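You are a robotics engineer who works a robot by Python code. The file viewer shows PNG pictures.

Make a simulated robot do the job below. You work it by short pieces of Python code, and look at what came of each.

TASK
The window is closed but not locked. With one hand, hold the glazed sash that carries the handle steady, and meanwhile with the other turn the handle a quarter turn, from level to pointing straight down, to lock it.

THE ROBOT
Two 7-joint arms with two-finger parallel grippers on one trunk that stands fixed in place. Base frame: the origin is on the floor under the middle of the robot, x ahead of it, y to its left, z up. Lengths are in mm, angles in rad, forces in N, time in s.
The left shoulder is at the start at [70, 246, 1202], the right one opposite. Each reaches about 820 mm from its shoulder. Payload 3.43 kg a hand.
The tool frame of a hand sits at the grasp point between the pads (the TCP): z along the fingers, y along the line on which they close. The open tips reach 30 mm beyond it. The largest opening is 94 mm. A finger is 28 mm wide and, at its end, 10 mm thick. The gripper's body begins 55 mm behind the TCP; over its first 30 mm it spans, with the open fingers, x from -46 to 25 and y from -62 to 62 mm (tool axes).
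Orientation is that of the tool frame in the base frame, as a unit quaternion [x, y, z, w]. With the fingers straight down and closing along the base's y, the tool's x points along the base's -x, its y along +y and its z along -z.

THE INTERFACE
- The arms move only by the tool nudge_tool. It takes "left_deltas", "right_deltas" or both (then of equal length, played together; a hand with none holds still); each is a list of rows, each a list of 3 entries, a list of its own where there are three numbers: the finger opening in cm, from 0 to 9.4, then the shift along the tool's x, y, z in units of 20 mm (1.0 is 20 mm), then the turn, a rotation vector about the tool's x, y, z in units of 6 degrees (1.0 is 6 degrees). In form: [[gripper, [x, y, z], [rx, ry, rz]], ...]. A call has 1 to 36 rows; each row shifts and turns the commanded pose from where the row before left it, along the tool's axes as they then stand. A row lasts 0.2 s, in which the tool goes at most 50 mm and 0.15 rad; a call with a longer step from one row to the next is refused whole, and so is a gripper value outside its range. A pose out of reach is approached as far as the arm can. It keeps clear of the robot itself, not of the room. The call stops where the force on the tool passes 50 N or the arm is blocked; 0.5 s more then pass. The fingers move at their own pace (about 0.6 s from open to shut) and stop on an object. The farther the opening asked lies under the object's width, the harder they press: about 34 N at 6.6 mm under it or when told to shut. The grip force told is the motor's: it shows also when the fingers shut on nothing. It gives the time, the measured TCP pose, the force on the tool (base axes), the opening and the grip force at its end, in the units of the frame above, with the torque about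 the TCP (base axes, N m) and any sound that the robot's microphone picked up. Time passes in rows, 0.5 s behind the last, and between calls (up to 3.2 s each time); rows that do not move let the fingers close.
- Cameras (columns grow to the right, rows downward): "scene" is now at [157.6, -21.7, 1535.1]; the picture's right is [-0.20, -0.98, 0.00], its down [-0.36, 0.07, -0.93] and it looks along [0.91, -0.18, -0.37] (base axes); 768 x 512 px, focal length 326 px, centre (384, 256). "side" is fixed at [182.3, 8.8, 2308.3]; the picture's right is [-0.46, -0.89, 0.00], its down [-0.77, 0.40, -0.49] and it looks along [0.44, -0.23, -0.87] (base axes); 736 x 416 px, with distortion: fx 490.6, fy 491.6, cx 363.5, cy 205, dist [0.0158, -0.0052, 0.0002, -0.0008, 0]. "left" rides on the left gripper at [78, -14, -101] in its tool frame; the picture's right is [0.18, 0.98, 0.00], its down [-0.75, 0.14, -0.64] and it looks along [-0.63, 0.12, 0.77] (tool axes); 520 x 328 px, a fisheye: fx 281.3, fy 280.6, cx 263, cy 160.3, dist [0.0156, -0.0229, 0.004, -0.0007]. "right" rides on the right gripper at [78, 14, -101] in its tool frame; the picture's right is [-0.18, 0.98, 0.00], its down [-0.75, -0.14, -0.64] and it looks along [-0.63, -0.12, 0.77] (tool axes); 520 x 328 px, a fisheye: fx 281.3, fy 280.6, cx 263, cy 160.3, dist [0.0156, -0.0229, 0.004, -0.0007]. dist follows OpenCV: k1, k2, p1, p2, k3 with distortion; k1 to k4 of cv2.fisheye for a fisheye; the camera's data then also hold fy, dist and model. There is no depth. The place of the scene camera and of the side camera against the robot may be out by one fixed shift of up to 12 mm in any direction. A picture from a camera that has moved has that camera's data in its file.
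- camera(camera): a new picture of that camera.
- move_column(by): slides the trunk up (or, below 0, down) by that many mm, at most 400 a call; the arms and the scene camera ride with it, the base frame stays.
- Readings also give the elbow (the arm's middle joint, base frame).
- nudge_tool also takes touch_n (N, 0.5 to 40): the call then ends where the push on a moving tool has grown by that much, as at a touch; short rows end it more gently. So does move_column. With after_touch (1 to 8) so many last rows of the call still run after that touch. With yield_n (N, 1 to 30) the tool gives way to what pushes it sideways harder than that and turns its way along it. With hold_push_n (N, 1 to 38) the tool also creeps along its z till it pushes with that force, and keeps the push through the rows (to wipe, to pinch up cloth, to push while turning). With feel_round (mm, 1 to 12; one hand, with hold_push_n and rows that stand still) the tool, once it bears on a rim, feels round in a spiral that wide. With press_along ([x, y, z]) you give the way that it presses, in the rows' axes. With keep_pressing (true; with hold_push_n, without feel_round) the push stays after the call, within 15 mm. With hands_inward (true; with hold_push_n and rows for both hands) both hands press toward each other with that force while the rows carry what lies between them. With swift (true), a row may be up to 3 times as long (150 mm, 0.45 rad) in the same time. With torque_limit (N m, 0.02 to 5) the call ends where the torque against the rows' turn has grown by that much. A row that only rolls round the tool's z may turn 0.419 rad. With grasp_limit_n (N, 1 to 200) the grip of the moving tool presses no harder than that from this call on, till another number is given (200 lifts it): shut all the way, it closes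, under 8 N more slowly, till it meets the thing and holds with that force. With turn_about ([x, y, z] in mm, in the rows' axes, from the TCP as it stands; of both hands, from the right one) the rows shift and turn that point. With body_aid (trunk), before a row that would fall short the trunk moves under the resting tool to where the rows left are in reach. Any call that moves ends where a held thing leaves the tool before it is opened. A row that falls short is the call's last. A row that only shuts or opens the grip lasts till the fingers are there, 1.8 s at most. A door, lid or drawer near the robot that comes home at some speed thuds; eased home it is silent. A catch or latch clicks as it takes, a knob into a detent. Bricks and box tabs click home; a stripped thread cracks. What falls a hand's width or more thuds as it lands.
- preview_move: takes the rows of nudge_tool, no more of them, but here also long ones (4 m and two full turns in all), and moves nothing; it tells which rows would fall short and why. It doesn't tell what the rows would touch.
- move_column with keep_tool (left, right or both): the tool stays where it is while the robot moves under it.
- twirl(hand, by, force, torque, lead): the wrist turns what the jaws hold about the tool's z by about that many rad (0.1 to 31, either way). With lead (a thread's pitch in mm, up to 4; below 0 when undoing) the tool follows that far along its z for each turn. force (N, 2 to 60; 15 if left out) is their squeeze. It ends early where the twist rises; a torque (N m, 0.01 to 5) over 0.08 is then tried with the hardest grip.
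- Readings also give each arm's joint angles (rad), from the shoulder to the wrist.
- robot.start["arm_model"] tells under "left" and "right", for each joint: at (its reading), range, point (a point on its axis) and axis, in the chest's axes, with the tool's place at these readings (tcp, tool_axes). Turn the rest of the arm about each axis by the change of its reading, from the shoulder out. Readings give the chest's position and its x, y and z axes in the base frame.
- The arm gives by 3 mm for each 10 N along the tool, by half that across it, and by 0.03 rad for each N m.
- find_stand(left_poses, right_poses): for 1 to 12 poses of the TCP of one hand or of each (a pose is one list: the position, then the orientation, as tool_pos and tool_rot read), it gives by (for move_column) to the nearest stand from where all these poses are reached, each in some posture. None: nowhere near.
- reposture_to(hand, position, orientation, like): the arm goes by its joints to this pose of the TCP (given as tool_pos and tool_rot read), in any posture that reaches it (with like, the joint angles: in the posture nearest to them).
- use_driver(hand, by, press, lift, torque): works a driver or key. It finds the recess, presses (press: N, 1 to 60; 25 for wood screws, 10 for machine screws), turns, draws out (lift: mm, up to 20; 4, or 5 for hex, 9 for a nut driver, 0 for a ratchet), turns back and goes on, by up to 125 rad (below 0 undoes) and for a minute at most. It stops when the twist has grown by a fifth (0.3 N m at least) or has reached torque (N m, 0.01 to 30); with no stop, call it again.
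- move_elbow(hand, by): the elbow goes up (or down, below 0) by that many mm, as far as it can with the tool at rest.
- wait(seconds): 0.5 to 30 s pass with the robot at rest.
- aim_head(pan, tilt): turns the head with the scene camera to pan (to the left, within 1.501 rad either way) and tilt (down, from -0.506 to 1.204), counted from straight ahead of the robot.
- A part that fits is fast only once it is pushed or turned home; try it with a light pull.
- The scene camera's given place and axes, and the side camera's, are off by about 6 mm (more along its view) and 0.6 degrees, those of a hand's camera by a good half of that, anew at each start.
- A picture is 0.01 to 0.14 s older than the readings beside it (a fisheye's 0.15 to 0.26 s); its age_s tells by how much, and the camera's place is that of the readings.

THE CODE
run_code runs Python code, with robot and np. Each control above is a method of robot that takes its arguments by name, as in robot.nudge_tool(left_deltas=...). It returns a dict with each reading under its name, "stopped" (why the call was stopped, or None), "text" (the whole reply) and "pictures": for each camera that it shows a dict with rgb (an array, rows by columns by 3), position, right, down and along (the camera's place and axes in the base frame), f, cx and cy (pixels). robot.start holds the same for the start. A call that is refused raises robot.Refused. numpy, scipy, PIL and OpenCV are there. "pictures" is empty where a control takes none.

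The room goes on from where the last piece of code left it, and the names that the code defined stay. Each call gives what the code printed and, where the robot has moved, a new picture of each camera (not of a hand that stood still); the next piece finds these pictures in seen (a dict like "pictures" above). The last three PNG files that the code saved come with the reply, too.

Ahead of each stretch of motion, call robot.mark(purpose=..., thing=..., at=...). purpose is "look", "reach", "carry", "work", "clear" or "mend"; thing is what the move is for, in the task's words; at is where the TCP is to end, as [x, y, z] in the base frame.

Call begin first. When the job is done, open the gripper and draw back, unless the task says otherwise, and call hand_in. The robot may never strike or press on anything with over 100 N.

Request:
begin()

```text
The code runs in /workdir/runs/start0.
time: 0.0
left_tool_pos: [518.4, 246.0, 1218.6]
left_tool_rot: [0.001, 1.0, 0.0, 0.0]
left_force: [0.3, 0.0, -0.1]
left_wrist_torque: [-0.02, 0.01, 0.0]
left_opening: 94.1
left_gripper_force: 0.2
left_joint angles: [2.728, 0.435, 0.445, 1.522, 2.07, 1.696, 3.009]
left_elbow: [203.0, 358.4, 1436.6]
right_tool_pos: [518.5, -245.7, 1218.5]
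right_tool_rot: [0.0, 1.0, 0.001, 0.0]
right_force: [-0.7, 0.2, -0.2]
right_wrist_torque: [0.0, -0.02, -0.01]
right_opening: 94.0
right_gripper_force: 0.0
right_joint angles: [2.728, 0.436, 0.447, 1.522, 2.07, 1.696, 3.009]
right_elbow: [202.6, -359.0, 1435.6]
trunk travel left (down, up): [-782.0, 58.0]
chest position: [0.5, -0.6, 1202.1]
chest axes: [[1.0, 0.0, -0.0001], [0.0, 1.0, 0.0], [0.0001, 0.0, 1.0]]
head pan, tilt: [-0.199, 0.375]
at 0 s; pictures: scene, right, left, side
```

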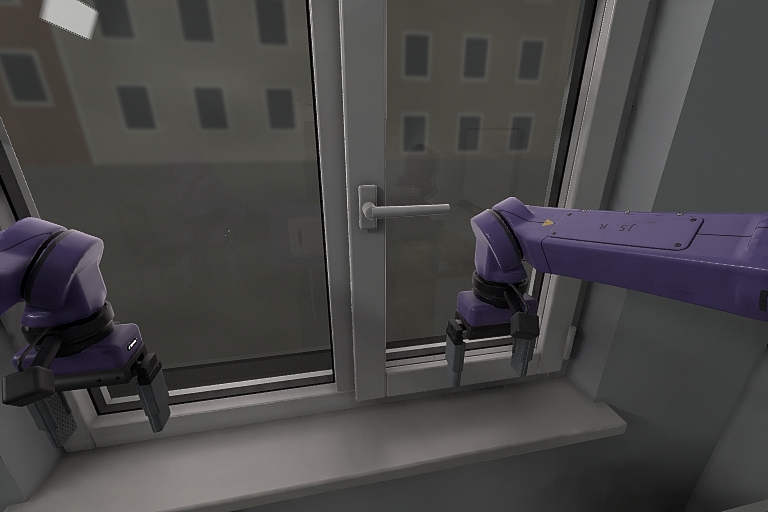

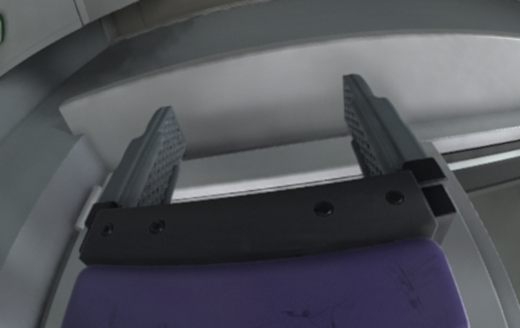

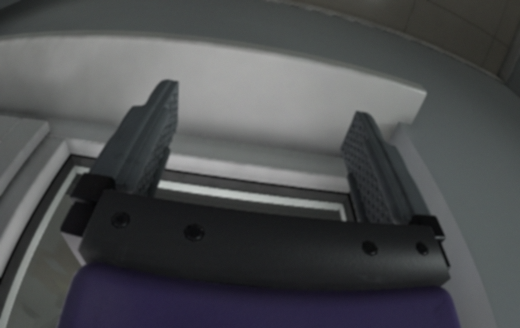

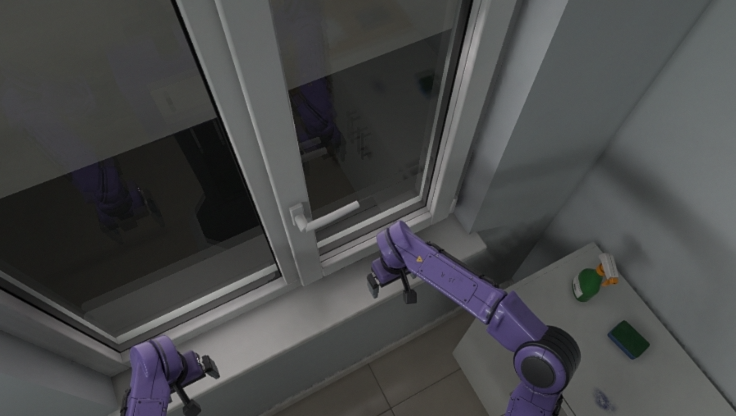

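```python
from PIL import Image
import cv2
S=robot.start
print(S.keys())
for k,p in S['pictures'].items():
    print(k,{a:(b if a!='rgb' else b.shape) for a,b in p.items()})
print(S['arm_model'])
def crop(p,box,sc,name,gain=1.0):
    im=Image.fromarray(np.clip(p['rgb']*gain,0,255).astype(np.uint8)).crop(box)
    im=im.resize((im.width*sc,im.height*sc),Image.BICUBIC); im.save(name)
crop(S['pictures']['scene'],(335,165,465,250),8,'a.png',1.6)
crop(S['pictures']['side'],(265,180,375,255),9,'b.png',1.6)
```

```text
dict_keys(['stopped', 'text', 'time', 'left_tool_pos', 'left_tool_rot', 'left_force', 'left_wrist_torque', 'left_opening', 'left_gripper_force', 'left_joint angles', 'left_elbow', 'right_tool_pos', 'right_tool_rot', 'right_force', 'right_wrist_torque', 'right_opening', 'right_gripper_force', 'right_joint angles', 'right_elbow', 'trunk travel left (down, up)', 'chest position', 'chest axes', 'head pan, tilt', 'pictures', 'arm_model'])
scene {'position': array([ 157.6,  -21.7, 1535.1]), 'right': array([-0.1974, -0.9803,  0.    ]), 'down': array([-0.3593,  0.0723, -0.9304]), 'along': array([ 0.9121, -0.1836, -0.3665]), 'f': 325.7, 'cx': 384.0, 'cy': 256.0, 'age_s': 0.079, 'rgb': (512, 768, 3)}
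right {'position': array([ 439.8, -231.1, 1319.4]), 'right': array([0.1851, 0.9827, 0.0035]), 'down': array([ 0.7521, -0.1439,  0.6431]), 'along': array([ 0.6324, -0.1164, -0.7658]), 'f': 281.3, 'cx': 263.0, 'cy': 160.3, 'fy': 280.6, 'dist': array([ 0.0156, -0.0229,  0.004 , -0.0007]), 'model': 'fisheye', 'age_s': 0.18, 'rgb': (328, 520, 3)}
left {'position': array([ 438.7,  232.2, 1319.1]), 'right': array([-0.1845,  0.9828, -0.0015]), 'down': array([0.7532, 0.1424, 0.6421]), 'along': array([ 0.6313,  0.1174, -0.7665]), 'f': 281.3, 'cx': 263.0, 'cy': 160.3, 'fy': 280.6, 'dist': array([ 0.0156, -0.0229,  0.004 , -0.0007]), 'model': 'fisheye', 'age_s': 0.244, 'rgb': (328, 520, 3)}
side {'position': array([ 182.3,    8.8, 2308.3]), 'right': array([-0.4649, -0.8854,  0.    ]), 'down': array([-0.7708,  0.4047, -0.4921]), 'along': array([ 0.4357, -0.2288, -0.8706]), 'f': 490.6, 'cx': 363.5, 'cy': 205.0, 'fy': 491.6, 'dist': array([ 0.0158, -0.0052,  0.0002, -0.0008,  0.    ]), 'model': 'radial', 'age_s': 0.104, 'rgb': (416, 736, 3)}
{'left': {'at': [2.7276, 0.43529, 0.44488, 1.52193, 2.07014, 1.69611, 3.0093], 'range': [[-1.15192, 2.96706], [-0.40143, 2.56563], [-2.56563, 2.56563], [0.03491, 2.51327], [-2.86234, 2.86234], [-2.86234, 2.86234], [-3.00197, 3.00197]], 'point': [[69.8, 177.1, 0.1], [69.8, 246.3, 0.1], [101.5, 282.9, 72.2], [202.1, 356.8, 234.6], [309.6, 330.4, 242.8], [518.0, 246.4, 207.3], [518.0, 246.4, 152.3]], 'axis': [[0.0, -1.0, 0.0], [-0.9156, 0.0, 0.4021], [-0.3646, -0.4217, -0.8302], [0.241, 0.8185, -0.5216], [-0.9162, 0.3692, 0.156], [-0.1149, 0.8587, 0.4994], [-0.0002, 0.0008, 1.0]], 'slides': [False, False, False, False, False, False, False], 'tcp': [518.1, 246.2, 17.3], 'tool_axes': [[-1.0, -0.0007, -0.0002], [-0.0007, 1.0, -0.0008], [0.0002, -0.0008,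 -1.0]]}, 'right': {'at': [2.72725, 0.43686, 0.44663, 1.52193, 2.06909, 1.69629, 3.0093], 'range': [[-1.15192, 2.96706], [-0.40143, 2.56563], [-2.56563, 2.56563], [0.03491, 2.51327], [-2.86234, 2.86234], [-2.86234, 2.86234], [-3.00197, 3.00197]], 'point': [[69.8, -177.1, 0.1], [69.8, -246.3, 0.1], [101.5, -283.0, 72.1], [202.1, -357.2, 234.4], [309.6, -330.6, 242.7], [517.9, -246.4, 207.5], [518.0, -246.3, 152.5]], 'axis': [[0.0, -1.0, 0.0], [0.9154, 0.0, -0.4025], [0.3647, -0.423, 0.8295], [-0.2419, 0.8172, 0.5231], [0.9159, 0.3703, -0.1549], [0.1144, 0.8594, -0.4984], [0.0008, 0.0019, -1.0]], 'slides': [False, False, False, False, False, False, False], 'tcp': [518.1, -246.0, 17.5], 'tool_axes': [[-1.0, -0.0002, -0.0008], [-0.0002, 1.0, 0.0019], [0.0008, 0.0019, -1.0]]}}
at 0 s; pictures: a.png, b.png
```

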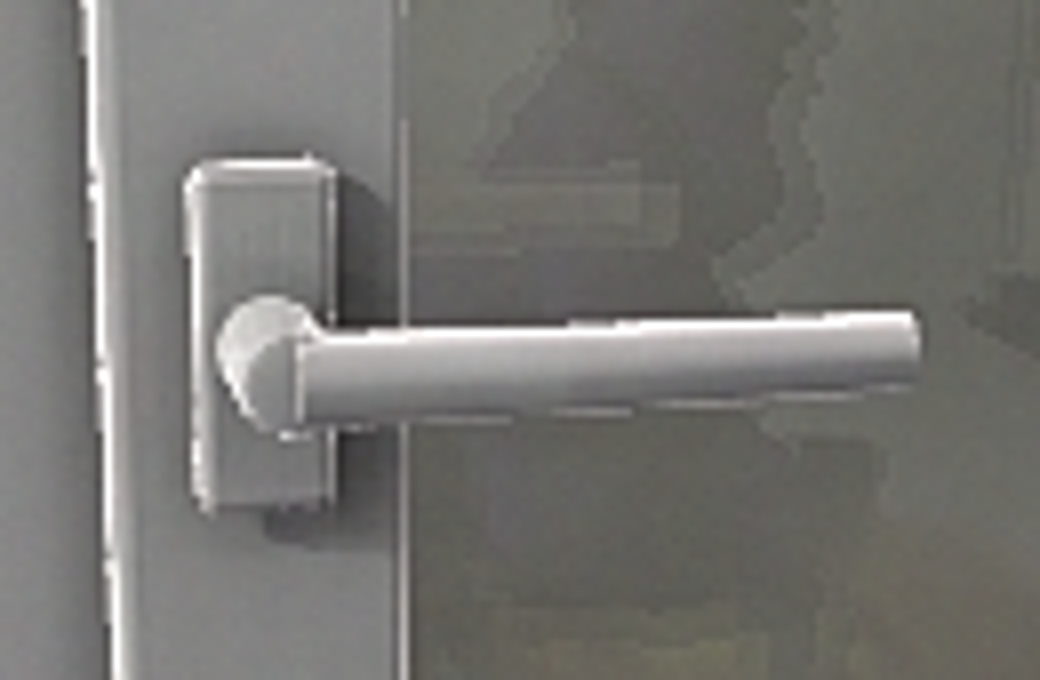

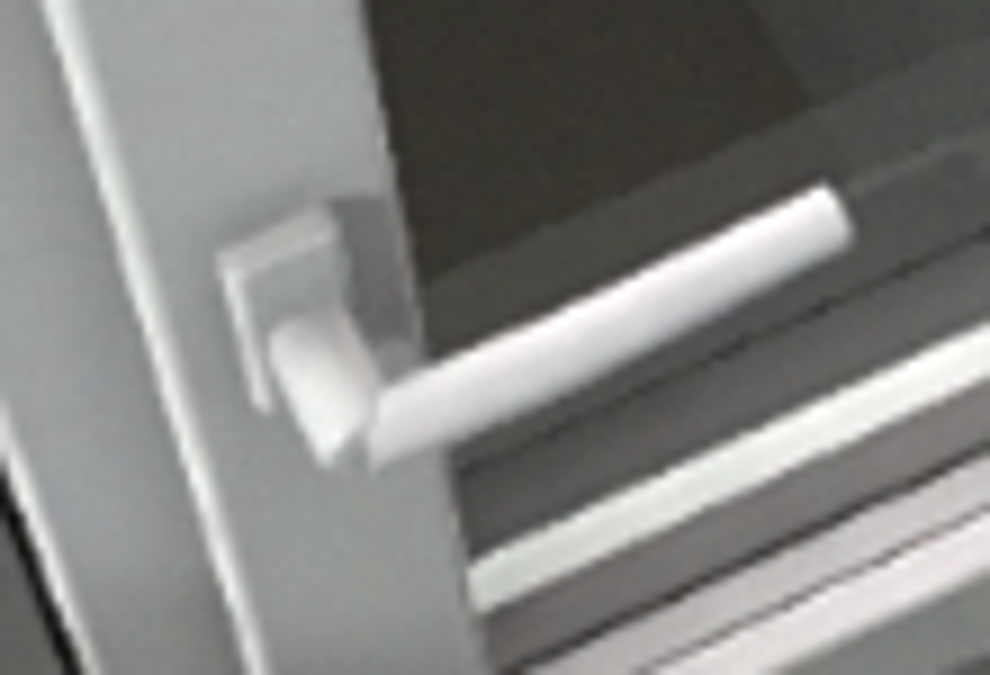

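```python
from scipy.spatial.transform import Rotation as Rot, Slerp
np.set_printoptions(precision=3,suppress=True,linewidth=150)
def KK(p): return np.array([[p['f'],0,p['cx']],[0,p.get('fy',p['f']),p['cy']],[0,0,1.]])
def ray(p,uv):
    uv=np.array(uv,float).reshape(1,1,2)
    m=p.get('model')
    if m=='fisheye': n=cv2.fisheye.undistortPoints(uv,KK(p),np.array(p['dist']))[0,0]
    elif m=='radial': n=cv2.undistortPoints(uv,KK(p),np.array(p['dist']))[0,0]
    else: n=(uv[0,0]-[p['cx'],p['cy']])/p['f']
    d=n[0]*p['right']+n[1]*p['down']+p['along']
    return np.array(p['position']),d/np.linalg.norm(d)
def proj(p,X):
    X=np.atleast_2d(X)-p['position']
    c=np.stack([X@p['right'],X@p['down'],X@p['along']],1)
    m=p.get('model')
    if m=='fisheye': return cv2.fisheye.projectPoints(c.reshape(-1,1,3),np.zeros(3),np.zeros(3),KK(p),np.array(p['dist']))[0][:,0]
    return cv2.projectPoints(c,np.zeros(3),np.zeros(3),KK(p),np.array(p['dist']) if m else None)[0][:,0]
def tri(*rays):
    A=np.zeros((3,3));b=np.zeros(3)
    for o,d in rays:
        M=np.eye(3)-np.outer(d,d);A+=M;b+=M@o
    X=np.linalg.solve(A,b)
    return X,[round(float(np.linalg.norm(np.cross(X-o,d))),1) for o,d in rays]
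sc=S['pictures']['scene'];sd=S['pictures']['side']
a=lambda u,v:(335+u/8-.5,165+v/8-.5); b=lambda u,v:(265+u/9-.5,180+v/9-.5)
for n,u,v in [('tip',(915,350),(838,210)),('root',(298,385),(372,437)),('plateTL',(190,180),(222,268)),('plateTR',(330,175),(335,228)),('plateBL',(203,510),(262,412))]:
    print(n,*tri(ray(sc,a(*u)),ray(sd,b(*v))))
crop(sc,(310,320,640,450),4,'a.png',1.6)
crop(sd,(265,180,500,310),5,'b.png',1.6)
crop(sc,(0,0,768,512),2,'c.png',1.6)
```

```text
tip [ 638.113 -220.336 1415.809] [3.3, 3.3]
root [ 636.115  -97.992 1415.096] [1.0, 1.0]
plateTL [ 673.186  -82.474 1448.065] [1.6, 1.6]
plateTR [ 670.361 -109.395 1448.608] [2.2, 2.2]
plateBL [ 671.505  -82.686 1380.904] [1.9, 1.9]
at 0 s; pictures: a.png, b.png, c.png
```

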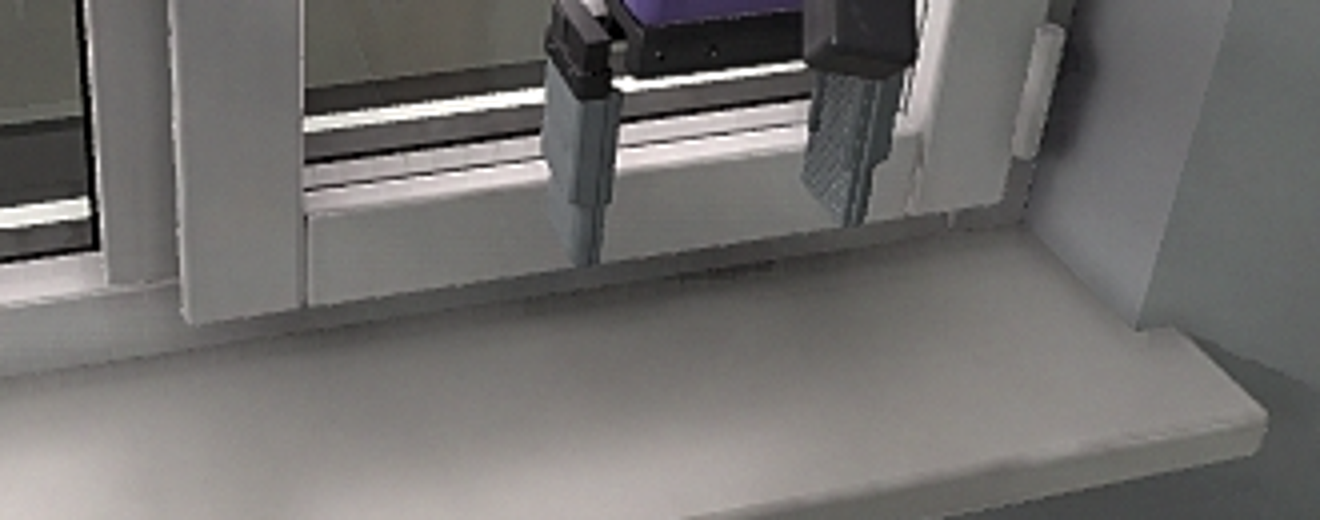

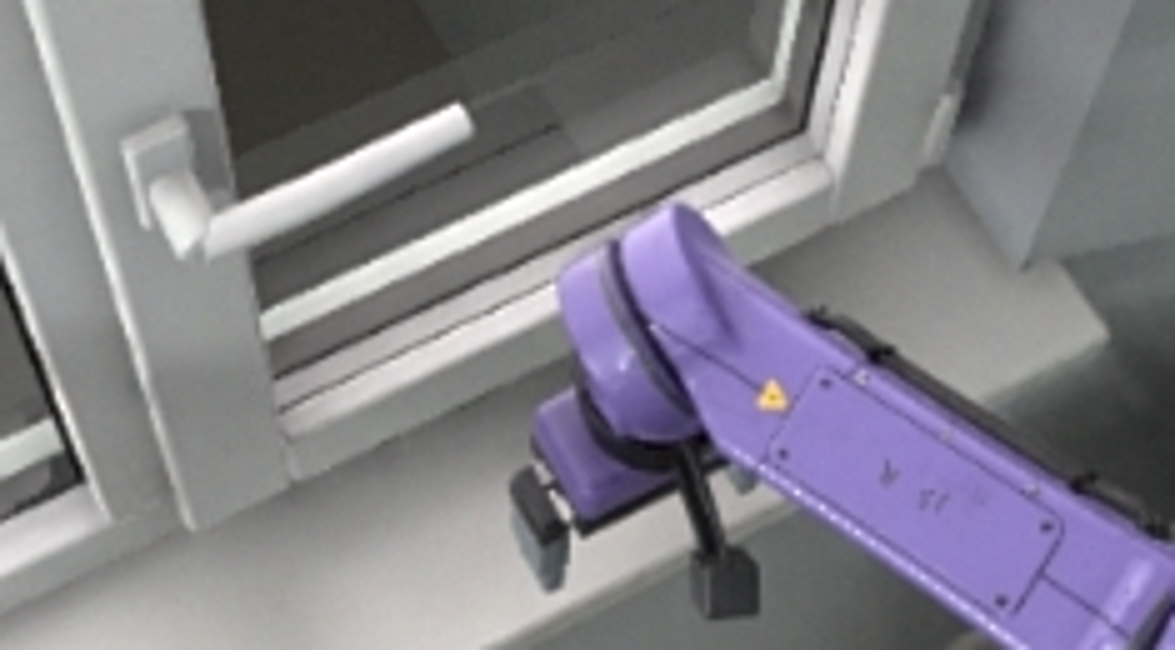

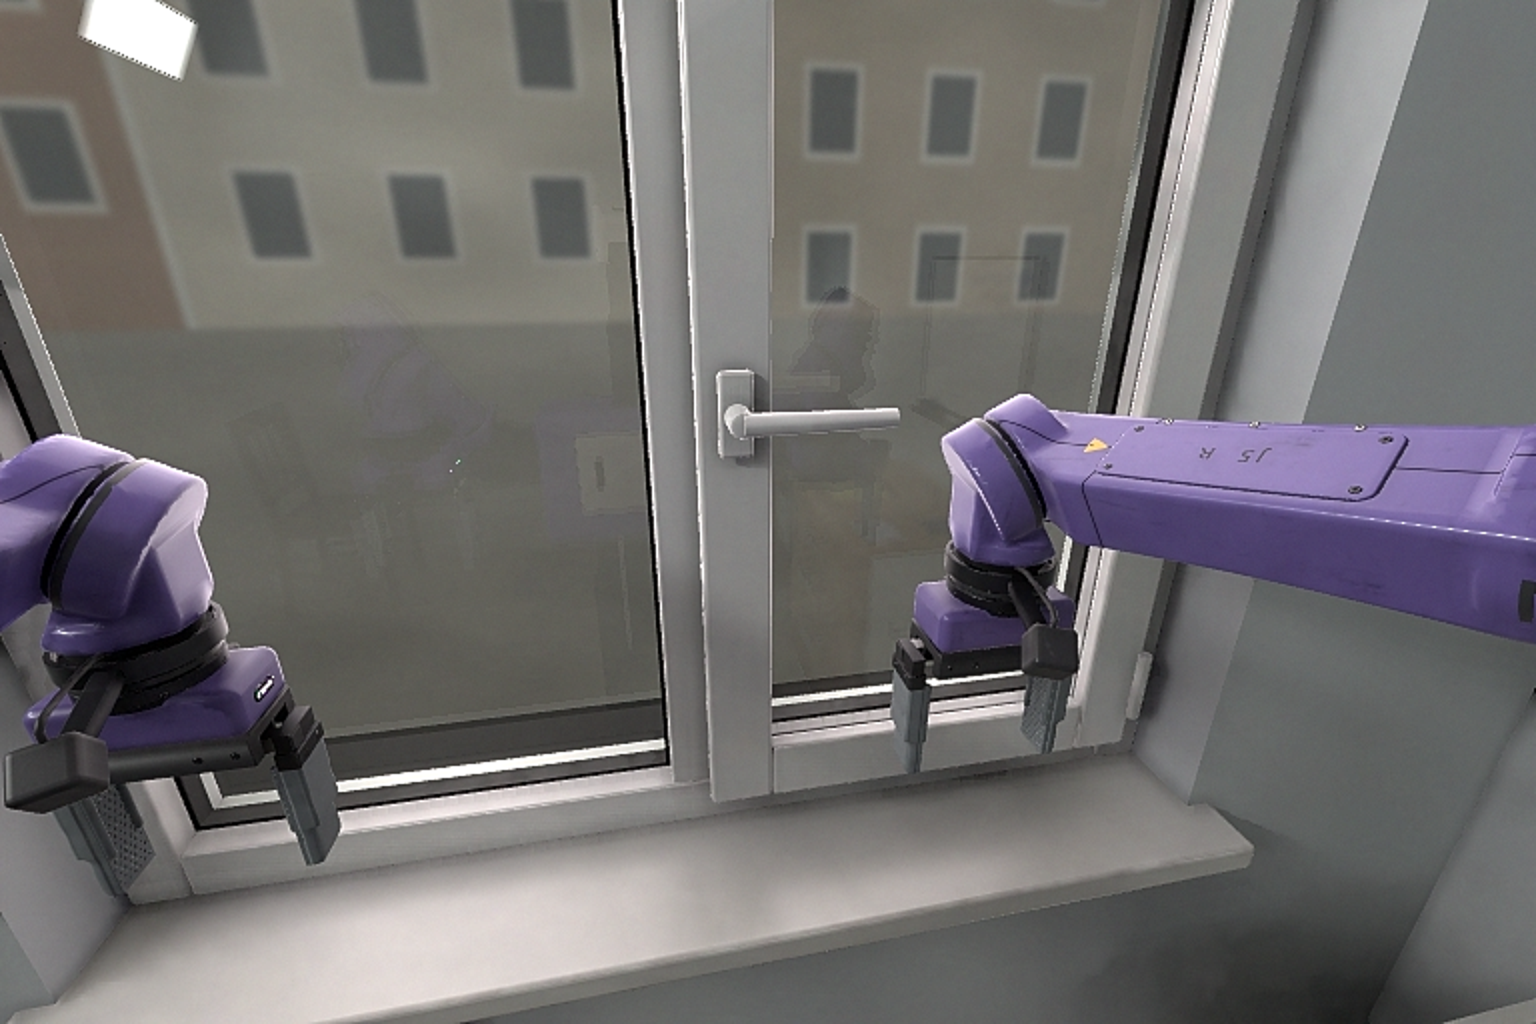

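```python
a=lambda u,v:(310+u/4-.5,320+v/4-.5); b=lambda u,v:(265+u/5-.5,180+v/5-.5)
for n,u,v in [('sashBL',(192,323),(194,530)),('stileBR',(306,305),(292,482)),('railTL',(307,216),(288,445)),('sashBR',(1003,203),(915,185)),('sill corner',(1267,413),(1108,333)),('wall corner',(1138,329),(1022,268)),('rail BR',(912,214),(835,222))]:
    print(n,*tri(ray(sc,a(*u)),ray(sd,b(*v))))
def onplane(p,uv,n,c):
    o,d=ray(p,uv);n=np.array(n,float);return o+d*(c-o@n)/(d@n)
c=lambda u,v:(u/2-.5,v/2-.5)
for uv in [(1253,847),(345,1021),(135,906),(1130,752),(700,808)]:
    print(uv,onplane(sc,c(*uv),[0,0,1],1015))
for uv in [(684,2),(773,2),(698,400),(771,380),(706,600),(772,600),(715,800),(773,792)]:
    print(uv,onplane(sc,c(*uv),[1,0,0],683))
# check cameras against the robot's own fingertips
for h in ('left','right'):
    R=Rot.from_quat(S[h+'_tool_rot']);P=np.array(S[h+'_tool_pos'])
    for s in (-1,1):
        X=P+R.apply([0,s*52,30]);print(h,s,X,proj(sc,X),proj(sd,X))
```

```text
sashBL [686.567 -68.349 999.642] [2.7, 2.7]
stileBR [ 685.951 -129.3   1000.887] [3.1, 3.1]
railTL [ 681.913 -129.41  1064.085] [2.5, 2.5]
sashBR [ 677.128 -541.43  1008.461] [5.0, 5.0]
sill corner [ 552.292 -605.708  969.583] [5.8, 5.8]
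wall corner [ 613.243 -584.917  968.516] [5.4, 5.4]
rail BR [ 679.667 -485.525 1007.203] [3.7, 3.7]
(1253, 847) [ 515.944 -561.13  1015.   ]
(345, 1021) [ 519.731  221.599 1015.   ]
(135, 906) [ 655.071  434.67  1015.   ]
(1130, 752) [ 650.521 -536.275 1015.   ]
(700, 808) [ 666.109  -52.739 1015.   ]
(684, 2) [ 683.     -70.117 1691.622]
(773, 2) [ 683.    -130.21  1695.161]
(698, 400) [ 683.     -68.806 1426.901]
(771, 380) [ 683.    -129.128 1440.922]
(706, 600) [ 683.     -68.775 1243.155]
(772, 600) [ 683.    -130.321 1236.391]
(715, 800) [ 683.     -69.781 1005.427]
(773, 792) [ 683.    -131.814 1004.147]
left -1 [ 518.296  194.    1188.6  ] [[162.905 418.999]] [[217.291 372.844]]
left 1 [ 518.504  298.    1188.6  ] [[ 68.815 432.852]] [[170.672 396.511]]
right -1 [ 518.5   -297.64  1188.396] [[512.031 367.126]] [[410.863 274.315]]
right 1 [ 518.5   -193.64  1188.604] [[448.982 376.385]] [[373.132 293.44 ]]
at 0 s; pictures: none, as the robot has not moved
```

```python
def pose(r,h): return np.array(r[h+'_tool_pos'],float),Rot.from_quat(r[h+'_tool_rot'])
def frame(z,x):
    z=np.array(z,float);z/=np.linalg.norm(z);x=np.array(x,float);x-=z*(x@z);x/=np.linalg.norm(x)
    return Rot.from_matrix(np.stack([x,np.cross(z,x),z],1))
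def rows_from(P,R,poses,grips):
    out=[]
    if np.isscalar(grips): grips=[grips]*len(poses)
    for (p,r),g in zip(poses,grips):
        d=R.inv().apply(p-P)/20; w=np.degrees((R.inv()*r).as_rotvec())/6
        out.append([float(g),[float(v) for v in d],[float(v) for v in w]]);P,R=p,r
    return out
def ease(n,k=3):
    w=np.array([min(1,(i+1)/(k+1),(n-i)/(k+1)) for i in range(n)]);return np.cumsum(w)/w.sum()
def path(P,R,P1,R1,n,via=None,k=3):
    P1=np.array(P1,float);w=(R.inv()*R1).as_rotvec();o=[]
    for t in ease(n,k):
        p=P+(P1-P)*t if via is None else (1-t)**2*P+2*t*(1-t)*np.array(via)+t*t*P1
        o.append((p,R*Rot.from_rotvec(w*t)))
    return o
HUB=np.array([636,-98,1415.])
def arc(P,R,ang,n,hub=HUB,ax=np.array([1,0,0.]),k=2):
    return [(hub+Rot.from_rotvec(ax*ang*t).apply(P-hub),Rot.from_rotvec(ax*ang*t)*R) for t in ease(n,k)]
print(Rot.from_rotvec([np.pi/2,0,0]).apply([0,-1,0]))
PR,RR=pose(S,'right');PL,RL=pose(S,'left')
for xs in ([0,-1,0],[0,1,0]):
    Rg=frame([1,0,0],xs);G=np.array([636,-172,1415.])
    ps=path(PR,RR,G-[80,0,0],Rg,20)+path(G-[80,0,0],Rg,G,Rg,3)+arc(G,Rg,np.pi/2,12)
    r=robot.preview_move(right_deltas=rows_from(PR,RR,ps,6))
    print(xs,(RR.inv()*Rg).magnitude(),r)
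for z in (1150,1200,1540):
  for xs in ([0,0,-1],[0,1,0],[0,-1,0]):
    Rg=frame([1,-.3,0],xs);G=np.array([653,-90,z])
    ps=path(PL,RL,G-[50,0,0],Rg,20)+path(G-[50,0,0],Rg,G,Rg,3)
    r=robot.preview_move(left_deltas=rows_from(PL,RL,ps,0))
    print(z,xs,(RL.inv()*Rg).magnitude(),r['text'])
```

```text
[ 0. -0. -1.]
[0, -1, 0] 2.0955501871900832 {'stopped': None, 'text': 'right hand would fall short: row 33, 34, 35 (row 33: joint 3, 7 at its end (1 is at the shoulder); short by 10.0 mm and 0.14 rad; another posture of the arm reaches the last pose; with body_aid the robot looks for a place from which the rows are in reach)', 'right hand would fall short': 'row 33, 34, 35 (row 33: joint 3, 7 at its end (1 is at the shoulder); short by 10.0 mm and 0.14 rad; another posture of the arm reaches the last pose; with body_aid the robot looks for a place from which the rows are in reach)', 'pictures': {}}
[0, 1, 0] 2.0932407873963244 {'stopped': None, 'text': 'right hand would fall short: row 5, 6, 7, 8, 9, 10, 11, 12, 13, 14, 15, 16, 17, 18, 19, 20, 21, 22, 23, 24, 25, 26, 27, 28, 29, 30, 31, 32, 33, 34, 35 (row 5: joint 1, 7 at its end (1 is at the shoulder); short by 6.0 mm and 0.07 rad; another posture of the arm reaches the last pose; with body_aid the robot looks for a place from which the rows are in reach)', 'right hand would fall short': 'row 5, 6, 7, 8, 9, 10, 11, 12, 13, 14, 15, 16, 17, 18, 19, 20, 21, 22, 23, 24, 25, 26, 27, 28, 29, 30, 31, 32, 33, 34, 35 (row 5: joint 1, 7 at its end (1 is at the shoulder); short by 6.0 mm and 0.07 rad; another posture of the arm reaches the last pose; with body_aid the robot looks for a place from which the rows are in reach)', 'pictures': {}}
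1150 [0, 0, -1] 1.5915982946233582 left hand would fall short: row 6, 7, 8, 9, 10, 11, 12, 13, 14, 15, 16, 17, 18, 19, 20 (row 6: joint 1, 5, 7 at its end (1 is at the shoulder); short by 12.0 mm and 0.052 rad; another posture of the arm reaches the last pose; with body_aid the robot looks for a place from which the rows are in reach)
1150 [0, 1, 0] 2.2688343296910265 left hand would fall short: row 8, 9, 10, 11, 12, 13, 14, 15, 16, 17, 18, 19, 20, 21, 22, 23 (row 8: joint 1, 7 at its end (1 is at the shoulder); short by 17.0 mm and 0.122 rad; another posture of the arm reaches the last pose; with body_aid the robot looks for a place from which the rows are in reach)
1150 [0, -1, 0] 1.936154842846007 left hand would fall short: row 5, 6, 7, 8, 9, 10, 11, 12, 13, 14, 15, 16, 17, 18, 19, 20, 22 (row 5: joint 5, 7 at its end (1 is at the shoulder); short by 18.0 mm and 0.087 rad; another posture of the arm reaches the last pose; with body_aid the robot looks for a place from which the rows are in reach)
1200 [0, 0, -1] 1.5915982946233582 left hand would fall short: row 6, 7, 8, 9, 10, 11, 12, 13, 14, 15, 16, 17, 18, 19, 20 (row 6: joint 1, 5, 7 at its end (1 is at the shoulder); short by 8.0 mm and 0.035 rad; another posture of the arm reaches the last pose; with body_aid the robot looks for a place from which the rows are in reach)
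1200 [0, 1, 0] 2.2688343296910265 left hand would fall short: row 8, 9, 10, 11, 12, 13, 14, 15, 16, 17, 18, 19, 20, 21, 22, 23 (row 8: joint 1, 7 at its end (1 is at the shoulder); short by 20.0 mm and 0.14 rad; another posture of the arm reaches the last pose; with body_aid the robot looks for a place from which the rows are in reach)
1200 [0, -1, 0] 1.936154842846007 left hand would fall short: row 5, 6, 7, 8, 9, 10, 11, 12, 13, 14, 15, 16, 17, 18, 19, 20, 22 (row 5: joint 5, 7 at its end (1 is at the shoulder); short by 15.0 mm and 0.087 rad; another posture of the arm reaches the last pose; with body_aid the robot looks for a place from which the rows are in reach)
1540 [0, 0, -1] 1.5915982946233582 left hand would fall short: row 6, 7, 8, 9, 10, 12, 13, 14, 15, 16, 17, 18, 19 (row 6: joint 1, 7 at its end (1 is at the shoulder); short by 15.0 mm and 0.052 rad; another posture of the arm reaches the last pose; with body_aid the robot looks for a place from which the rows are in reach)
1540 [0, 1, 0] 2.2688343296910265 every row is in reach
1540 [0, -1, 0] 1.936154842846007 left hand would fall short: row 6, 7, 8, 9, 10, 11, 12, 13, 14, 15, 16, 17, 18, 19, 20, 22 (row 6: joint 5, 7 at its end (1 is at the shoulder); short by 28.0 mm and 0.122 rad; another posture of the arm reaches the last pose; with body_aid the robot looks for a place from which the rows are in reach)
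at 0 s; pictures: scene, side
```

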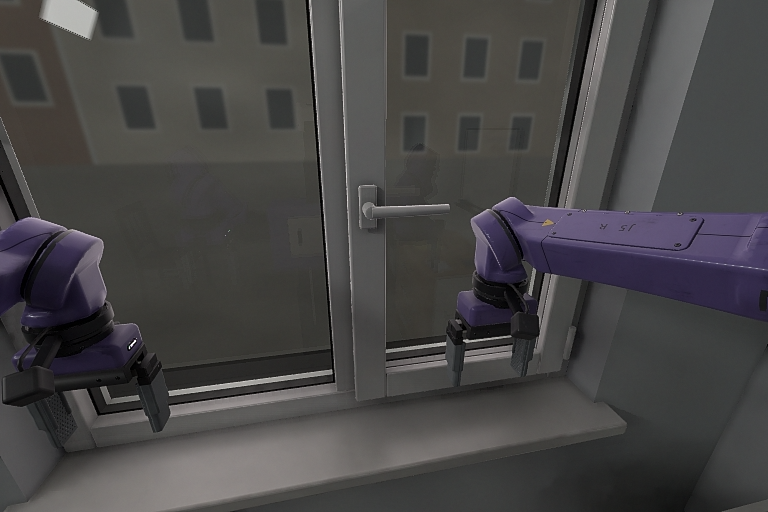

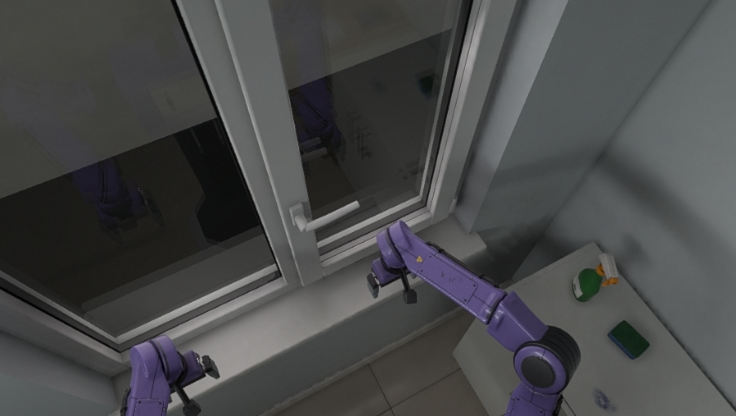

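```python
from scipy.optimize import least_squares
AM=S['arm_model'];CH=np.array(S['chest position'],float)
def rod(a,t):
    K=np.array([[0,-a[2],a[1]],[a[2],0,-a[0]],[-a[1],a[0],0]]);return np.eye(3)+np.sin(t)*K+(1-np.cos(t))*K@K
M={h:{k:np.array(v,float) for k,v in AM[h].items()} for h in AM}
for h in M: M[h]['axis']/=np.linalg.norm(M[h]['axis'],axis=1)[:,None]
def fk(h,q,ch=None):
    ch=CH if ch is None else ch
    m=M[h];R=np.eye(3);t=np.zeros(3);pts=[];axs=[]
    for i in range(7):
        pts.append(R@m['point'][i]+t+ch);axs.append(R@m['axis'][i])
        Ri=rod(m['axis'][i],q[i]-m['at'][i]);ti=m['point'][i]-Ri@m['point'][i]
        t=R@ti+t;R=R@Ri
    return R@m['tcp']+t+ch,R@m['tool_axes'].T,np.array(pts),np.array(axs)
LO,HI=M['left']['range'].T
def ik(h,P,R,q0,it=60):
    q=np.array(q0,float);Rm=R.as_matrix()
    for _ in range(it):
        p,r,pts,axs=fk(h,q)
        e=np.r_[(P-p)/300,Rot.from_matrix(Rm@r.T).as_rotvec()]
        if np.linalg.norm(e)<1e-4:break
        J=np.r_[np.cross(axs,p-pts).T/300,axs.T]
        dq=J.T@np.linalg.solve(J@J.T+1e-3*np.eye(6),e)
        bad=((q<=LO)&(dq<0))|((q>=HI)&(dq>0))
        if bad.any():
            J[:,bad]=0;dq=J.T@np.linalg.solve(J@J.T+1e-3*np.eye(6),e)
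        q=np.clip(q+dq*min(1,.4/max(np.abs(dq).max(),1e-9)),LO,HI)
    return q,np.linalg.norm(e)
def follow(h,ps,q):
    o=[]
    for p,r in ps:
        q,e=ik(h,p,r,q);o.append(np.r_[q,e])
    return np.array(o)
q0=np.array(S['right_joint angles'])
rng=np.random.default_rng(0)
for xs in ([0,-1,0],[0,1,0]):
    Rg=frame([1,0,0],xs);G=np.array([636,-172,1415.]);res=[]
    for i in range(120):
        q,e=ik('right',G,Rg,rng.uniform(LO,HI))
        if e<1e-3:
            o=follow('right',arc(G,Rg,np.pi/2,10),q)
            res.append((np.linalg.norm(q-q0),q,o[-1,:7],o[:,7].max(),np.minimum(o[:,:7]-LO,HI-o[:,:7]).min(),fk('right',q)[2][3]))
    res.sort(key=lambda x:x[0]);print(xs,len(res))
    for x in res[::3]:print('%.2f'%x[0],x[1].round(2),x[2].round(2),'%.3f %.2f'%x[3:5],x[5].round())
```

```text
[0, -1, 0] 56
1.85 [2.61 0.67 0.93 1.79 0.48 0.99 2.91] [ 1.12  0.1   2.57  1.86 -0.76  1.86  3.  ] 0.204 0.00 [ 208. -408. 1402.]
2.27 [2.18 0.8  1.46 1.79 0.29 1.22 2.54] [ 1.12  0.1   2.57  1.86 -0.76  1.86  3.  ] 0.204 0.00 [ 255. -434. 1327.]
3.20 [ 1.54  0.66  2.24  1.79 -0.05  1.48  2.03] [ 1.12  0.1   2.57  1.86 -0.76  1.86  3.  ] 0.204 0.00 [ 314. -405. 1212.]
3.34 [ 1.46  0.61  2.34  1.79 -0.1   1.51  1.95] [ 1.12  0.1   2.57  1.86 -0.76  1.86  3.  ] 0.204 0.00 [ 321. -394. 1196.]
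4.98 [-0.61  2.43 -2.11  1.79  0.44  1.04  2.83] [-1.15  2.57 -1.1   1.47 -0.06  2.25  3.  ] 0.861 0.00 [ 218. -417. 1387.]
5.01 [-0.47  2.51 -2.29  1.79  0.5   0.94  2.97] [-1.15  2.57 -1.1   1.47 -0.06  2.25  3.  ] 0.861 0.00 [ 200. -400. 1413.]
5.02 [-0.45  2.52 -2.32  1.79  0.51  0.93  3.  ] [-1.15  2.57 -1.1   1.47 -0.06  2.25  3.  ] 0.861 0.00 [ 196. -397. 1418.]
5.42 [ 2.95  0.3   0.44  1.79 -2.2  -0.64  0.67] [ 2.49  0.48  0.93  1.84 -2.23 -1.18  2.19] 0.000 0.03 [ 150. -320. 1472.]
5.99 [ 2.26  0.79  1.36  1.79 -2.17 -1.18  0.11] [ 1.86  0.64  1.64  1.84 -2.37 -1.46  1.81] 0.000 0.50 [ 247. -432. 1340.]
6.17 [ 2.92  0.35  0.49  1.79  0.61  0.69 -2.89] [ 2.43  0.52  1.    1.84  0.23  1.22 -1.66] 0.000 0.06 [ 157. -334. 1466.]
6.24 [ 2.89  0.41  0.54  1.79  0.6   0.73 -2.97] [ 2.4   0.54  1.04  1.84  0.21  1.24 -1.7 ] 0.000 0.09 [ 163. -347. 1459.]
6.27 [ 2.87  0.43  0.57  1.79  0.59  0.75 -3.  ] [ 2.38  0.55  1.06  1.84  0.2   1.25 -1.72] 0.000 0.06 [ 166. -353. 1456.]
6.27 [ 2.87  0.43  0.57  1.79  0.59  0.75 -3.  ] [ 2.38  0.55  1.06  1.84  0.2   1.25 -1.72] 0.000 0.05 [ 166. -353. 1456.]
6.27 [ 2.87  0.43  0.57  1.79  0.59  0.75 -3.  ] [ 2.38  0.55  1.06  1.84  0.2   1.25 -1.72] 0.000 0.05 [ 166. -353. 1456.]
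6.32 [ 1.88  0.78  1.82  1.79 -2.23 -1.34 -0.06] [ 1.47  0.55  2.08  1.84 -2.51 -1.56  1.55] 0.000 0.35 [ 283. -431. 1278.]
6.78 [ 1.48  0.62  2.32  1.79 -2.36 -1.51 -0.29] [ 1.07  0.19  2.57  1.84 -2.8  -1.57  1.09] 0.000 0.00 [ 320. -396. 1199.]
7.33 [-0.4   2.57 -2.38  1.79 -2.14 -0.89  0.39] [-0.85  2.56 -1.98  1.84 -2.26 -1.29  2.06] 0.000 0.01 [ 189. -388. 1428.]
7.37 [-0.55  2.46 -2.19  1.79 -2.14 -1.    0.28] [-0.98  2.52 -1.84  1.84 -2.29 -1.35  1.98] 0.000 0.04 [ 210. -410. 1399.]
7.67 [-1.15  2.34 -1.46  1.79 -2.21 -1.3  -0.01] [-1.15  2.5  -1.64  1.84 -2.33 -1.42  1.88] 0.000 0.00 [ 273. -434. 1296.]
[0, 1, 0] 41
3.26 [2.94 0.32 0.46 1.79 0.61 0.65 0.31] [2.46 0.5  0.97 1.84 0.25 1.2  1.51] 0.000 0.04 [ 152. -325. 1470.]
3.59 [ 2.72  0.59  0.79  1.79  0.53  0.9  -0.11] [2.23 0.6  1.23 1.84 0.12 1.32 1.28] 0.000 0.26 [ 192. -392. 1423.]
3.96 [ 2.42  0.75  1.17  1.79  0.39  1.1  -0.41] [ 1.96  0.65  1.53  1.84 -0.02  1.43  1.05] 0.000 0.57 [ 231. -425. 1367.]
4.28 [ 2.14  0.8   1.5   1.79  0.27  1.23 -0.62] [ 1.7   0.62  1.82  1.84 -0.15  1.51  0.84] 0.000 0.64 [ 259. -434. 1321.]
4.94 [ 1.65  0.72  2.1   1.79  0.03  1.44 -1.  ] [ 1.22  0.37  2.38  1.84 -0.47  1.59  0.36] 0.000 0.19 [ 304. -417. 1235.]
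5.17 [ 1.51  0.64  2.28  1.79 -0.07  1.49 -1.14] [ 1.08  0.21  2.55  1.84 -0.58  1.58  0.18] 0.000 0.02 [ 317. -401. 1206.]
5.61 [ 1.31  0.44  2.56  1.79 -0.26  1.58 -1.4 ] [ 1.07  0.19  2.57  1.84 -0.59  1.57  0.16] 0.000 0.00 [ 336. -356. 1156.]
5.68 [ 1.71  0.74  2.02  1.79 -2.27 -1.41  3.  ] [ 1.13  0.46  2.57  1.4  -2.03 -0.5   3.  ] 0.706 0.00 [ 298. -422. 1247.]
5.89 [ 1.51  0.64  2.28  1.79 -2.34 -1.5   2.87] [ 1.13  0.46  2.57  1.4  -2.03 -0.5   3.  ] 0.706 0.00 [ 317. -401. 1206.]
6.09 [-0.81  2.37 -1.87  1.79  0.35  1.15 -0.48] [-1.15  2.5  -1.64  1.84 -0.    1.42  1.07] 0.000 0.00 [ 240. -430. 1352.]
6.31 [-1.13  2.34 -1.48  1.79  0.21  1.29 -0.72] [-1.15  2.5  -1.64  1.84 -0.    1.42  1.07] 0.000 0.00 [ 271. -434. 1299.]
7.95 [ 2.33  0.78  1.28  1.79 -2.16 -1.15 -3.  ] [ 1.92  0.65  1.57  1.84 -2.35 -1.44 -1.3 ] 0.000 0.07 [ 241. -430. 1351.]
7.95 [ 2.33  0.78  1.28  1.79 -2.16 -1.15 -3.  ] [ 1.92  0.65  1.57  1.84 -2.35 -1.44 -1.3 ] 0.000 0.07 [ 241. -430. 1351.]
9.16 [-0.82  2.36 -1.86  1.79 -2.16 -1.15 -3.  ] [-1.15  2.5  -1.64  1.84 -2.33 -1.42 -1.26] 0.000 0.00 [ 241. -430. 1351.]
at 0 s; pictures: none, as the robot has not moved
```

```python
from scipy.optimize import minimize
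G=np.array([636,-172,1415.])
# option A with leans
for al in (-20,0,20):
  for be in (-20,0,20):
    Rg=frame([1,0,0],[0,-1,0])*Rot.from_euler('xy',[al,be],degrees=True)
    q,e=ik('right',G,Rg,[2.18,.8,1.46,1.79,.29,1.22,2.54])
    o=follow('right',arc(G,Rg,np.pi/2,10),q)
    print(al,be,Rg.apply([0,0,1]),q.round(2),o[-1].round(2))
def trace(h,qa,qb,n=12):
    tot=0;L=0;pr=None
    for t in np.linspace(0,1,n+1):
        p,r,pts,_=fk(h,qa+(qb-qa)*t)
        if pr is not None: tot+=Rot.from_matrix(pr[1].T@r).magnitude();L+=np.linalg.norm(p-pr[0])
        pr=(p,r);print(p.round(),r[:,2].round(2),r[:,0].round(2),'cam',(p+r@[90,0,-101]).round())
    print('turn',tot,'len',L)
RgB=frame([1,0,0],[0,1,0])
qb,e=ik('right',G-[75,0,0],RgB,[2.6,.7,1.,1.79,.45,1.,-.25]);print(qb,e)
trace('right',q0,qb)
qL0=np.array(S['left_joint angles'])
for z in (1170,1540):
  for yaw in (0,-.3):
    zd=np.array([1,yaw,0.]);zd/=np.linalg.norm(zd);T=np.array([683,-99,z])-30*zd
    def con(q):
        p,r,_,_=fk('left',q);return np.r_[(p-T)/300,(r[:,2]-zd)[1:]]
    s=minimize(lambda q:((q-qL0)**2).sum(),[2.3,.5,.9,1.3,.8,1,2.4],constraints={'type':'eq','fun':con},bounds=list(zip(LO+.3,HI-.3)))
    p,r,pts,_=fk('left',s.x);print(z,yaw,s.success,s.x.round(2),'%.2f'%s.fun**.5,r[:,0].round(2),r[:,2].round(2),pts[3].round())
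```

```text
-20 -20 [ 0.883  0.321 -0.342] [2.21 0.82 1.53 1.56 1.15 1.05 1.86] [1.04 0.51 2.57 1.68 0.62 0.49 3.   0.28]
-20 0 [ 0.94   0.    -0.342] [2.28 0.7  1.46 1.58 0.76 1.36 2.18] [1.23 0.42 2.57 1.69 0.3  1.27 3.   0.25]
-20 20 [ 0.883 -0.321 -0.342] [2.33 0.51 1.37 1.47 0.52 1.71 2.3 ] [1.36 0.34 2.57 1.6  0.16 1.74 3.   0.15]
0 -20 [0.94  0.342 0.   ] [2.09 0.94 1.55 1.77 0.69 0.72 2.38] [ 0.94  0.04  2.57  2.01 -0.89  1.6   3.    0.38]
0 0 [1. 0. 0.] [2.18 0.8  1.46 1.79 0.29 1.22 2.54] [ 1.12  0.1   2.57  1.86 -0.76  1.86  3.    0.2 ]
0 20 [ 0.94  -0.342  0.   ] [2.28 0.58 1.32 1.67 0.1  1.68 2.53] [ 1.29  0.15  2.57  1.67 -0.53  2.06  3.    0.04]
20 -20 [0.883 0.321 0.342] [ 1.8   0.97  1.72  1.85 -0.14  0.63  3.  ] [ 0.91 -0.08  2.57  2.01 -1.2   1.67  3.    0.53]
20 0 [0.94  0.    0.342] [ 2.06  0.83  1.42  1.86 -0.29  1.2   2.89] [ 1.12 -0.03  2.57  1.79 -1.17  1.98  3.    0.43]
20 20 [ 0.883 -0.321  0.342] [ 2.21  0.61  1.24  1.76 -0.36  1.71  2.71] [ 1.39  0.09  2.4   1.52 -0.92  2.29  3.    0.  ]
[ 2.746  0.811  0.957  2.053  0.475  1.159 -0.309] 5.128878797240956e-07
[ 519. -246. 1220.] [ 0.  0. -1.] [-1. -0. -0.] cam [ 428. -246. 1321.]
[ 525. -255. 1218.] [ 0.08 -0.09 -0.99] [-0.93 -0.36 -0.04] cam [ 434. -279. 1314.]
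[ 534. -261. 1220.] [ 0.17 -0.16 -0.97] [-0.74 -0.68 -0.02] cam [ 450. -306. 1316.]
[ 544. -265. 1225.] [ 0.27 -0.22 -0.94] [-0.45 -0.89  0.08] cam [ 475. -322. 1327.]
[ 554. -266. 1234.] [ 0.38 -0.27 -0.88] [-0.13 -0.96  0.24] cam [ 504. -325. 1345.]
[ 564. -263. 1247.] [ 0.5  -0.29 -0.82] [ 0.18 -0.88  0.43] cam [ 530. -313. 1368.]
[ 573. -258. 1264.] [ 0.61 -0.3  -0.73] [ 0.42 -0.66  0.62] cam [ 549. -287. 1394.]
[ 581. -249. 1284.] [ 0.72 -0.29 -0.64] [ 0.55 -0.33  0.77] cam [ 557. -250. 1417.]
[ 585. -238. 1306.] [ 0.81 -0.26 -0.53] [0.55 0.05 0.83] cam [ 553. -207. 1434.]
[ 586. -224. 1331.] [ 0.89 -0.21 -0.4 ] [0.46 0.42 0.78] cam [ 537. -164. 1443.]
[ 583. -208. 1358.] [ 0.95 -0.15 -0.27] [0.29 0.73 0.62] cam [ 513. -127. 1442.]
[ 574. -190. 1387.] [ 0.99 -0.08 -0.14] [0.12 0.93 0.34] cam [ 486.  -98. 1431.]
[ 561. -172. 1415.] [ 1. -0.  0.] [-0.  1. -0.] cam [ 460.  -82. 1415.]
turn 4.7052728828224994 len 263.39611265522035
1170 0 True [ 1.93 -0.1   1.07  1.36 -0.07  1.53  2.7 ] 2.45 [0.   0.91 0.41] [1. 0. 0.] [ 342.  191. 1290.]
1170 -0.3 True [ 2.2  -0.1   0.76  1.53 -0.    1.11  2.7 ] 2.32 [0.16 0.53 0.83] [ 0.96 -0.29  0.  ] [ 314.  196. 1354.]
1540 0 False [ 2.26 -0.1   1.57  0.84  0.43  1.31  2.7 ] 2.27 [-0.02  0.93 -0.36] [ 1.    0.01 -0.01] [ 291.  187. 1383.]
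1540 -0.3 True [ 2.49 -0.1   1.11  0.82  1.25  0.72  2.7 ] 1.73 [ 0.28  0.93 -0.25] [ 0.96 -0.29  0.  ] [ 254.  190. 1421.]
at 0 s; pictures: none, as the robot has not moved
```

```python
def pathcost(h,qa,qb,n=24):
    F=[fk(h,qa+(qb-qa)*t) for t in np.linspace(0,1,n+1)]
    return sum(Rot.from_matrix(F[i][1].T@F[i+1][1]).magnitude() for i in range(n)),sum(np.linalg.norm(F[i][0]-F[i+1][0]) for i in range(n))
for z in (1140,1190,1560):
  for yaw in (-.1,-.3):
    zd=np.array([1,yaw,0.]);zd/=np.linalg.norm(zd);T=np.array([683,-99,z])-30*zd
    for xs in ([0,0,-1],[0,1,0],[0,0,1]):
        Rg=frame(zd,xs);res=[]
        for i in range(50):
            q,e=ik('left',T,Rg,np.r_[rng.uniform([1.5,0,.3,.8],[2.8,.6,2,1.5]),rng.uniform(LO,HI)[4:]])
            m=np.minimum(q-LO,HI-q).min()
            if e<1e-3 and m>.15: res.append((np.linalg.norm(q-qL0),q,m))
        res.sort(key=lambda x:x[0])
        if res:
            d,q,m=res[0];print(z,yaw,xs,'%.2f m%.2f'%(d,m),q.round(2),fk('left',q)[2][3].round(),np.round(pathcost('left',qL0,q),2))
```

```text
1140 -0.1 [0, 0, -1] 4.91 m0.26 [ 2.03 -0.14  0.87  1.42  0.    1.38 -1.32] [ 333.  182. 1309.] [  5.97 468.38]
1140 -0.1 [0, 1, 0] 3.05 m0.15 [ 1.52  0.08  1.45  1.42 -0.5   1.48  2.85] [ 361.  239. 1184.] [  2.3  458.81]
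1140 -0.1 [0, 0, 1] 2.46 m0.18 [ 2.11 -0.22  0.77  1.42  0.11  1.33  1.94] [ 320.  163. 1326.] [  3.23 469.19]
1140 -0.3 [0, 0, -1] 4.53 m0.19 [ 2.21 -0.21  0.64  1.52 -0.    1.12 -0.88] [ 308.  168. 1351.] [  6.01 496.8 ]
1140 -0.3 [0, 1, 0] 3.18 m0.16 [ 1.4   0.22  1.59  1.52 -0.51  1.19  2.84] [ 355.  279. 1153.] [  2.42 459.07]
1140 -0.3 [0, 0, 1] 2.43 m0.19 [ 2.21 -0.21  0.64  1.52  0.    1.12  2.26] [ 308.  168. 1351.] [  3.36 496.62]
1190 -0.1 [0, 0, -1] 4.65 m0.16 [ 2.27 -0.25  0.74  1.44  0.28  1.22 -1.17] [ 296.  156. 1363.] [  5.97 452.79]
1190 -0.1 [0, 1, 0] 3.43 m0.46 [ 1.31  0.06  1.83  1.44 -0.64  1.45  2.52] [ 353.  235. 1133.] [  2.41 454.11]
1190 -0.1 [0, 0, 1] 2.37 m0.20 [ 2.22 -0.2   0.8   1.44  0.22  1.26  1.91] [ 305.  168. 1356.] [  3.23 451.51]
1190 -0.3 [0, 0, -1] 4.70 m0.34 [ 2.21 -0.06  0.81  1.54  0.02  1.09 -1.1 ] [ 313.  208. 1358.] [  6.09 472.51]
1190 -0.3 [0, 1, 0] 3.08 m0.26 [ 1.47  0.22  1.65  1.54 -0.4   1.2   2.75] [ 358.  280. 1175.] [  2.42 448.29]
1190 -0.3 [0, 0, 1] 2.46 m0.33 [ 2.22 -0.07  0.8   1.54  0.03  1.08  2.06] [ 311.  204. 1360.] [  3.36 473.13]
1560 -0.3 [0, 0, -1] 4.49 m0.17 [ 2.59 -0.23  0.79  0.69 -1.05 -0.6   1.04] [ 233.  159. 1427.] [  6.51 734.89]
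1560 -0.3 [0, 1, 0] 1.76 m0.20 [ 2.56 -0.2   0.89  0.69  1.64  0.64  2.31] [ 240.  165. 1425.] [  2.28 539.46]
1560 -0.3 [0, 0, 1] 2.78 m0.19 [ 2.57 -0.22  0.84  0.69  1.72  0.62  0.73] [ 236.  162. 1426.] [  3.54 540.92]
at 0 s; pictures: none, as the robot has not moved
```

```python
def jpath(h,P0,R0,qa,qb,n,k=3):
    ts=np.linspace(0,1,201);F=[fk(h,qa+(qb-qa)*t) for t in ts]
    s=np.r_[0,np.cumsum([Rot.from_matrix(F[i][1].T@F[i+1][1]).magnitude() for i in range(200)])];s/=s[-1]
    o=[]
    for u in ease(n,k):
        t=np.interp(u,s,ts);p,r,_,_=fk(h,qa+(qb-qa)*t);o.append((p+(P0-F[0][0])*(1-t),Rot.from_matrix(r)))
    return o
psR=jpath('right',PR,RR,q0,qb,22,0)
ps=psR+path(psR[-1][0],RgB,G,RgB,2)+arc(G,RgB,np.pi/2+.1,10)
print(robot.preview_move(right_deltas=rows_from(PR,RR,ps,6))['text'])
for z in (1180,):
 for yaw in (-.1,-.2):
  for xs,seed in (([0,1,0],[1.31,.06,1.83,1.44,-.64,1.45,2.52]),([0,1,.5],[1.7,.06,1.4,1.44,-.3,1.35,2.52]),([0,0,1],[2.1,0,.9,1.5,0,1.2,1.9])):
    zd=np.array([1,yaw,0.]);zd/=np.linalg.norm(zd);T=np.array([683,-99,z])-30*zd;Rl=frame(zd,xs)
    ql,e=ik('left',T-[35,0,0],Rl,seed)
    ps=jpath('left',PL,RL,qL0,ql,32)+path(T-[35,0,0],Rl,T+[10,0,0],Rl,2)
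    print(z,yaw,xs,ql.round(2),robot.preview_move(left_deltas=rows_from(PL,RL,ps,0))['text'])
```

```text
every row is in reach
1180 -0.1 [0, 1, 0] [ 1.29  0.1   1.79  1.58 -0.7   1.58  2.49] every row is in reach
1180 -0.1 [0, 1, 0.5] [ 1.76  0.09  1.32  1.58 -0.34  1.61  2.43] every row is in reach
1180 -0.1 [0, 0, 1] [ 2.18 -0.12  0.91  1.58  0.09  1.44  1.8 ] every row is in reach
1180 -0.2 [0, 1, 0] [ 1.27  0.16  1.81  1.63 -0.63  1.44  2.51] every row is in reach
1180 -0.2 [0, 1, 0.5] [ 1.74  0.17  1.34  1.63 -0.34  1.47  2.47] every row is in reach
1180 -0.2 [0, 0, 1] [ 2.18 -0.05  0.91  1.63  0.01  1.34  1.86] every row is in reach
at 0 s; pictures: scene, side
```

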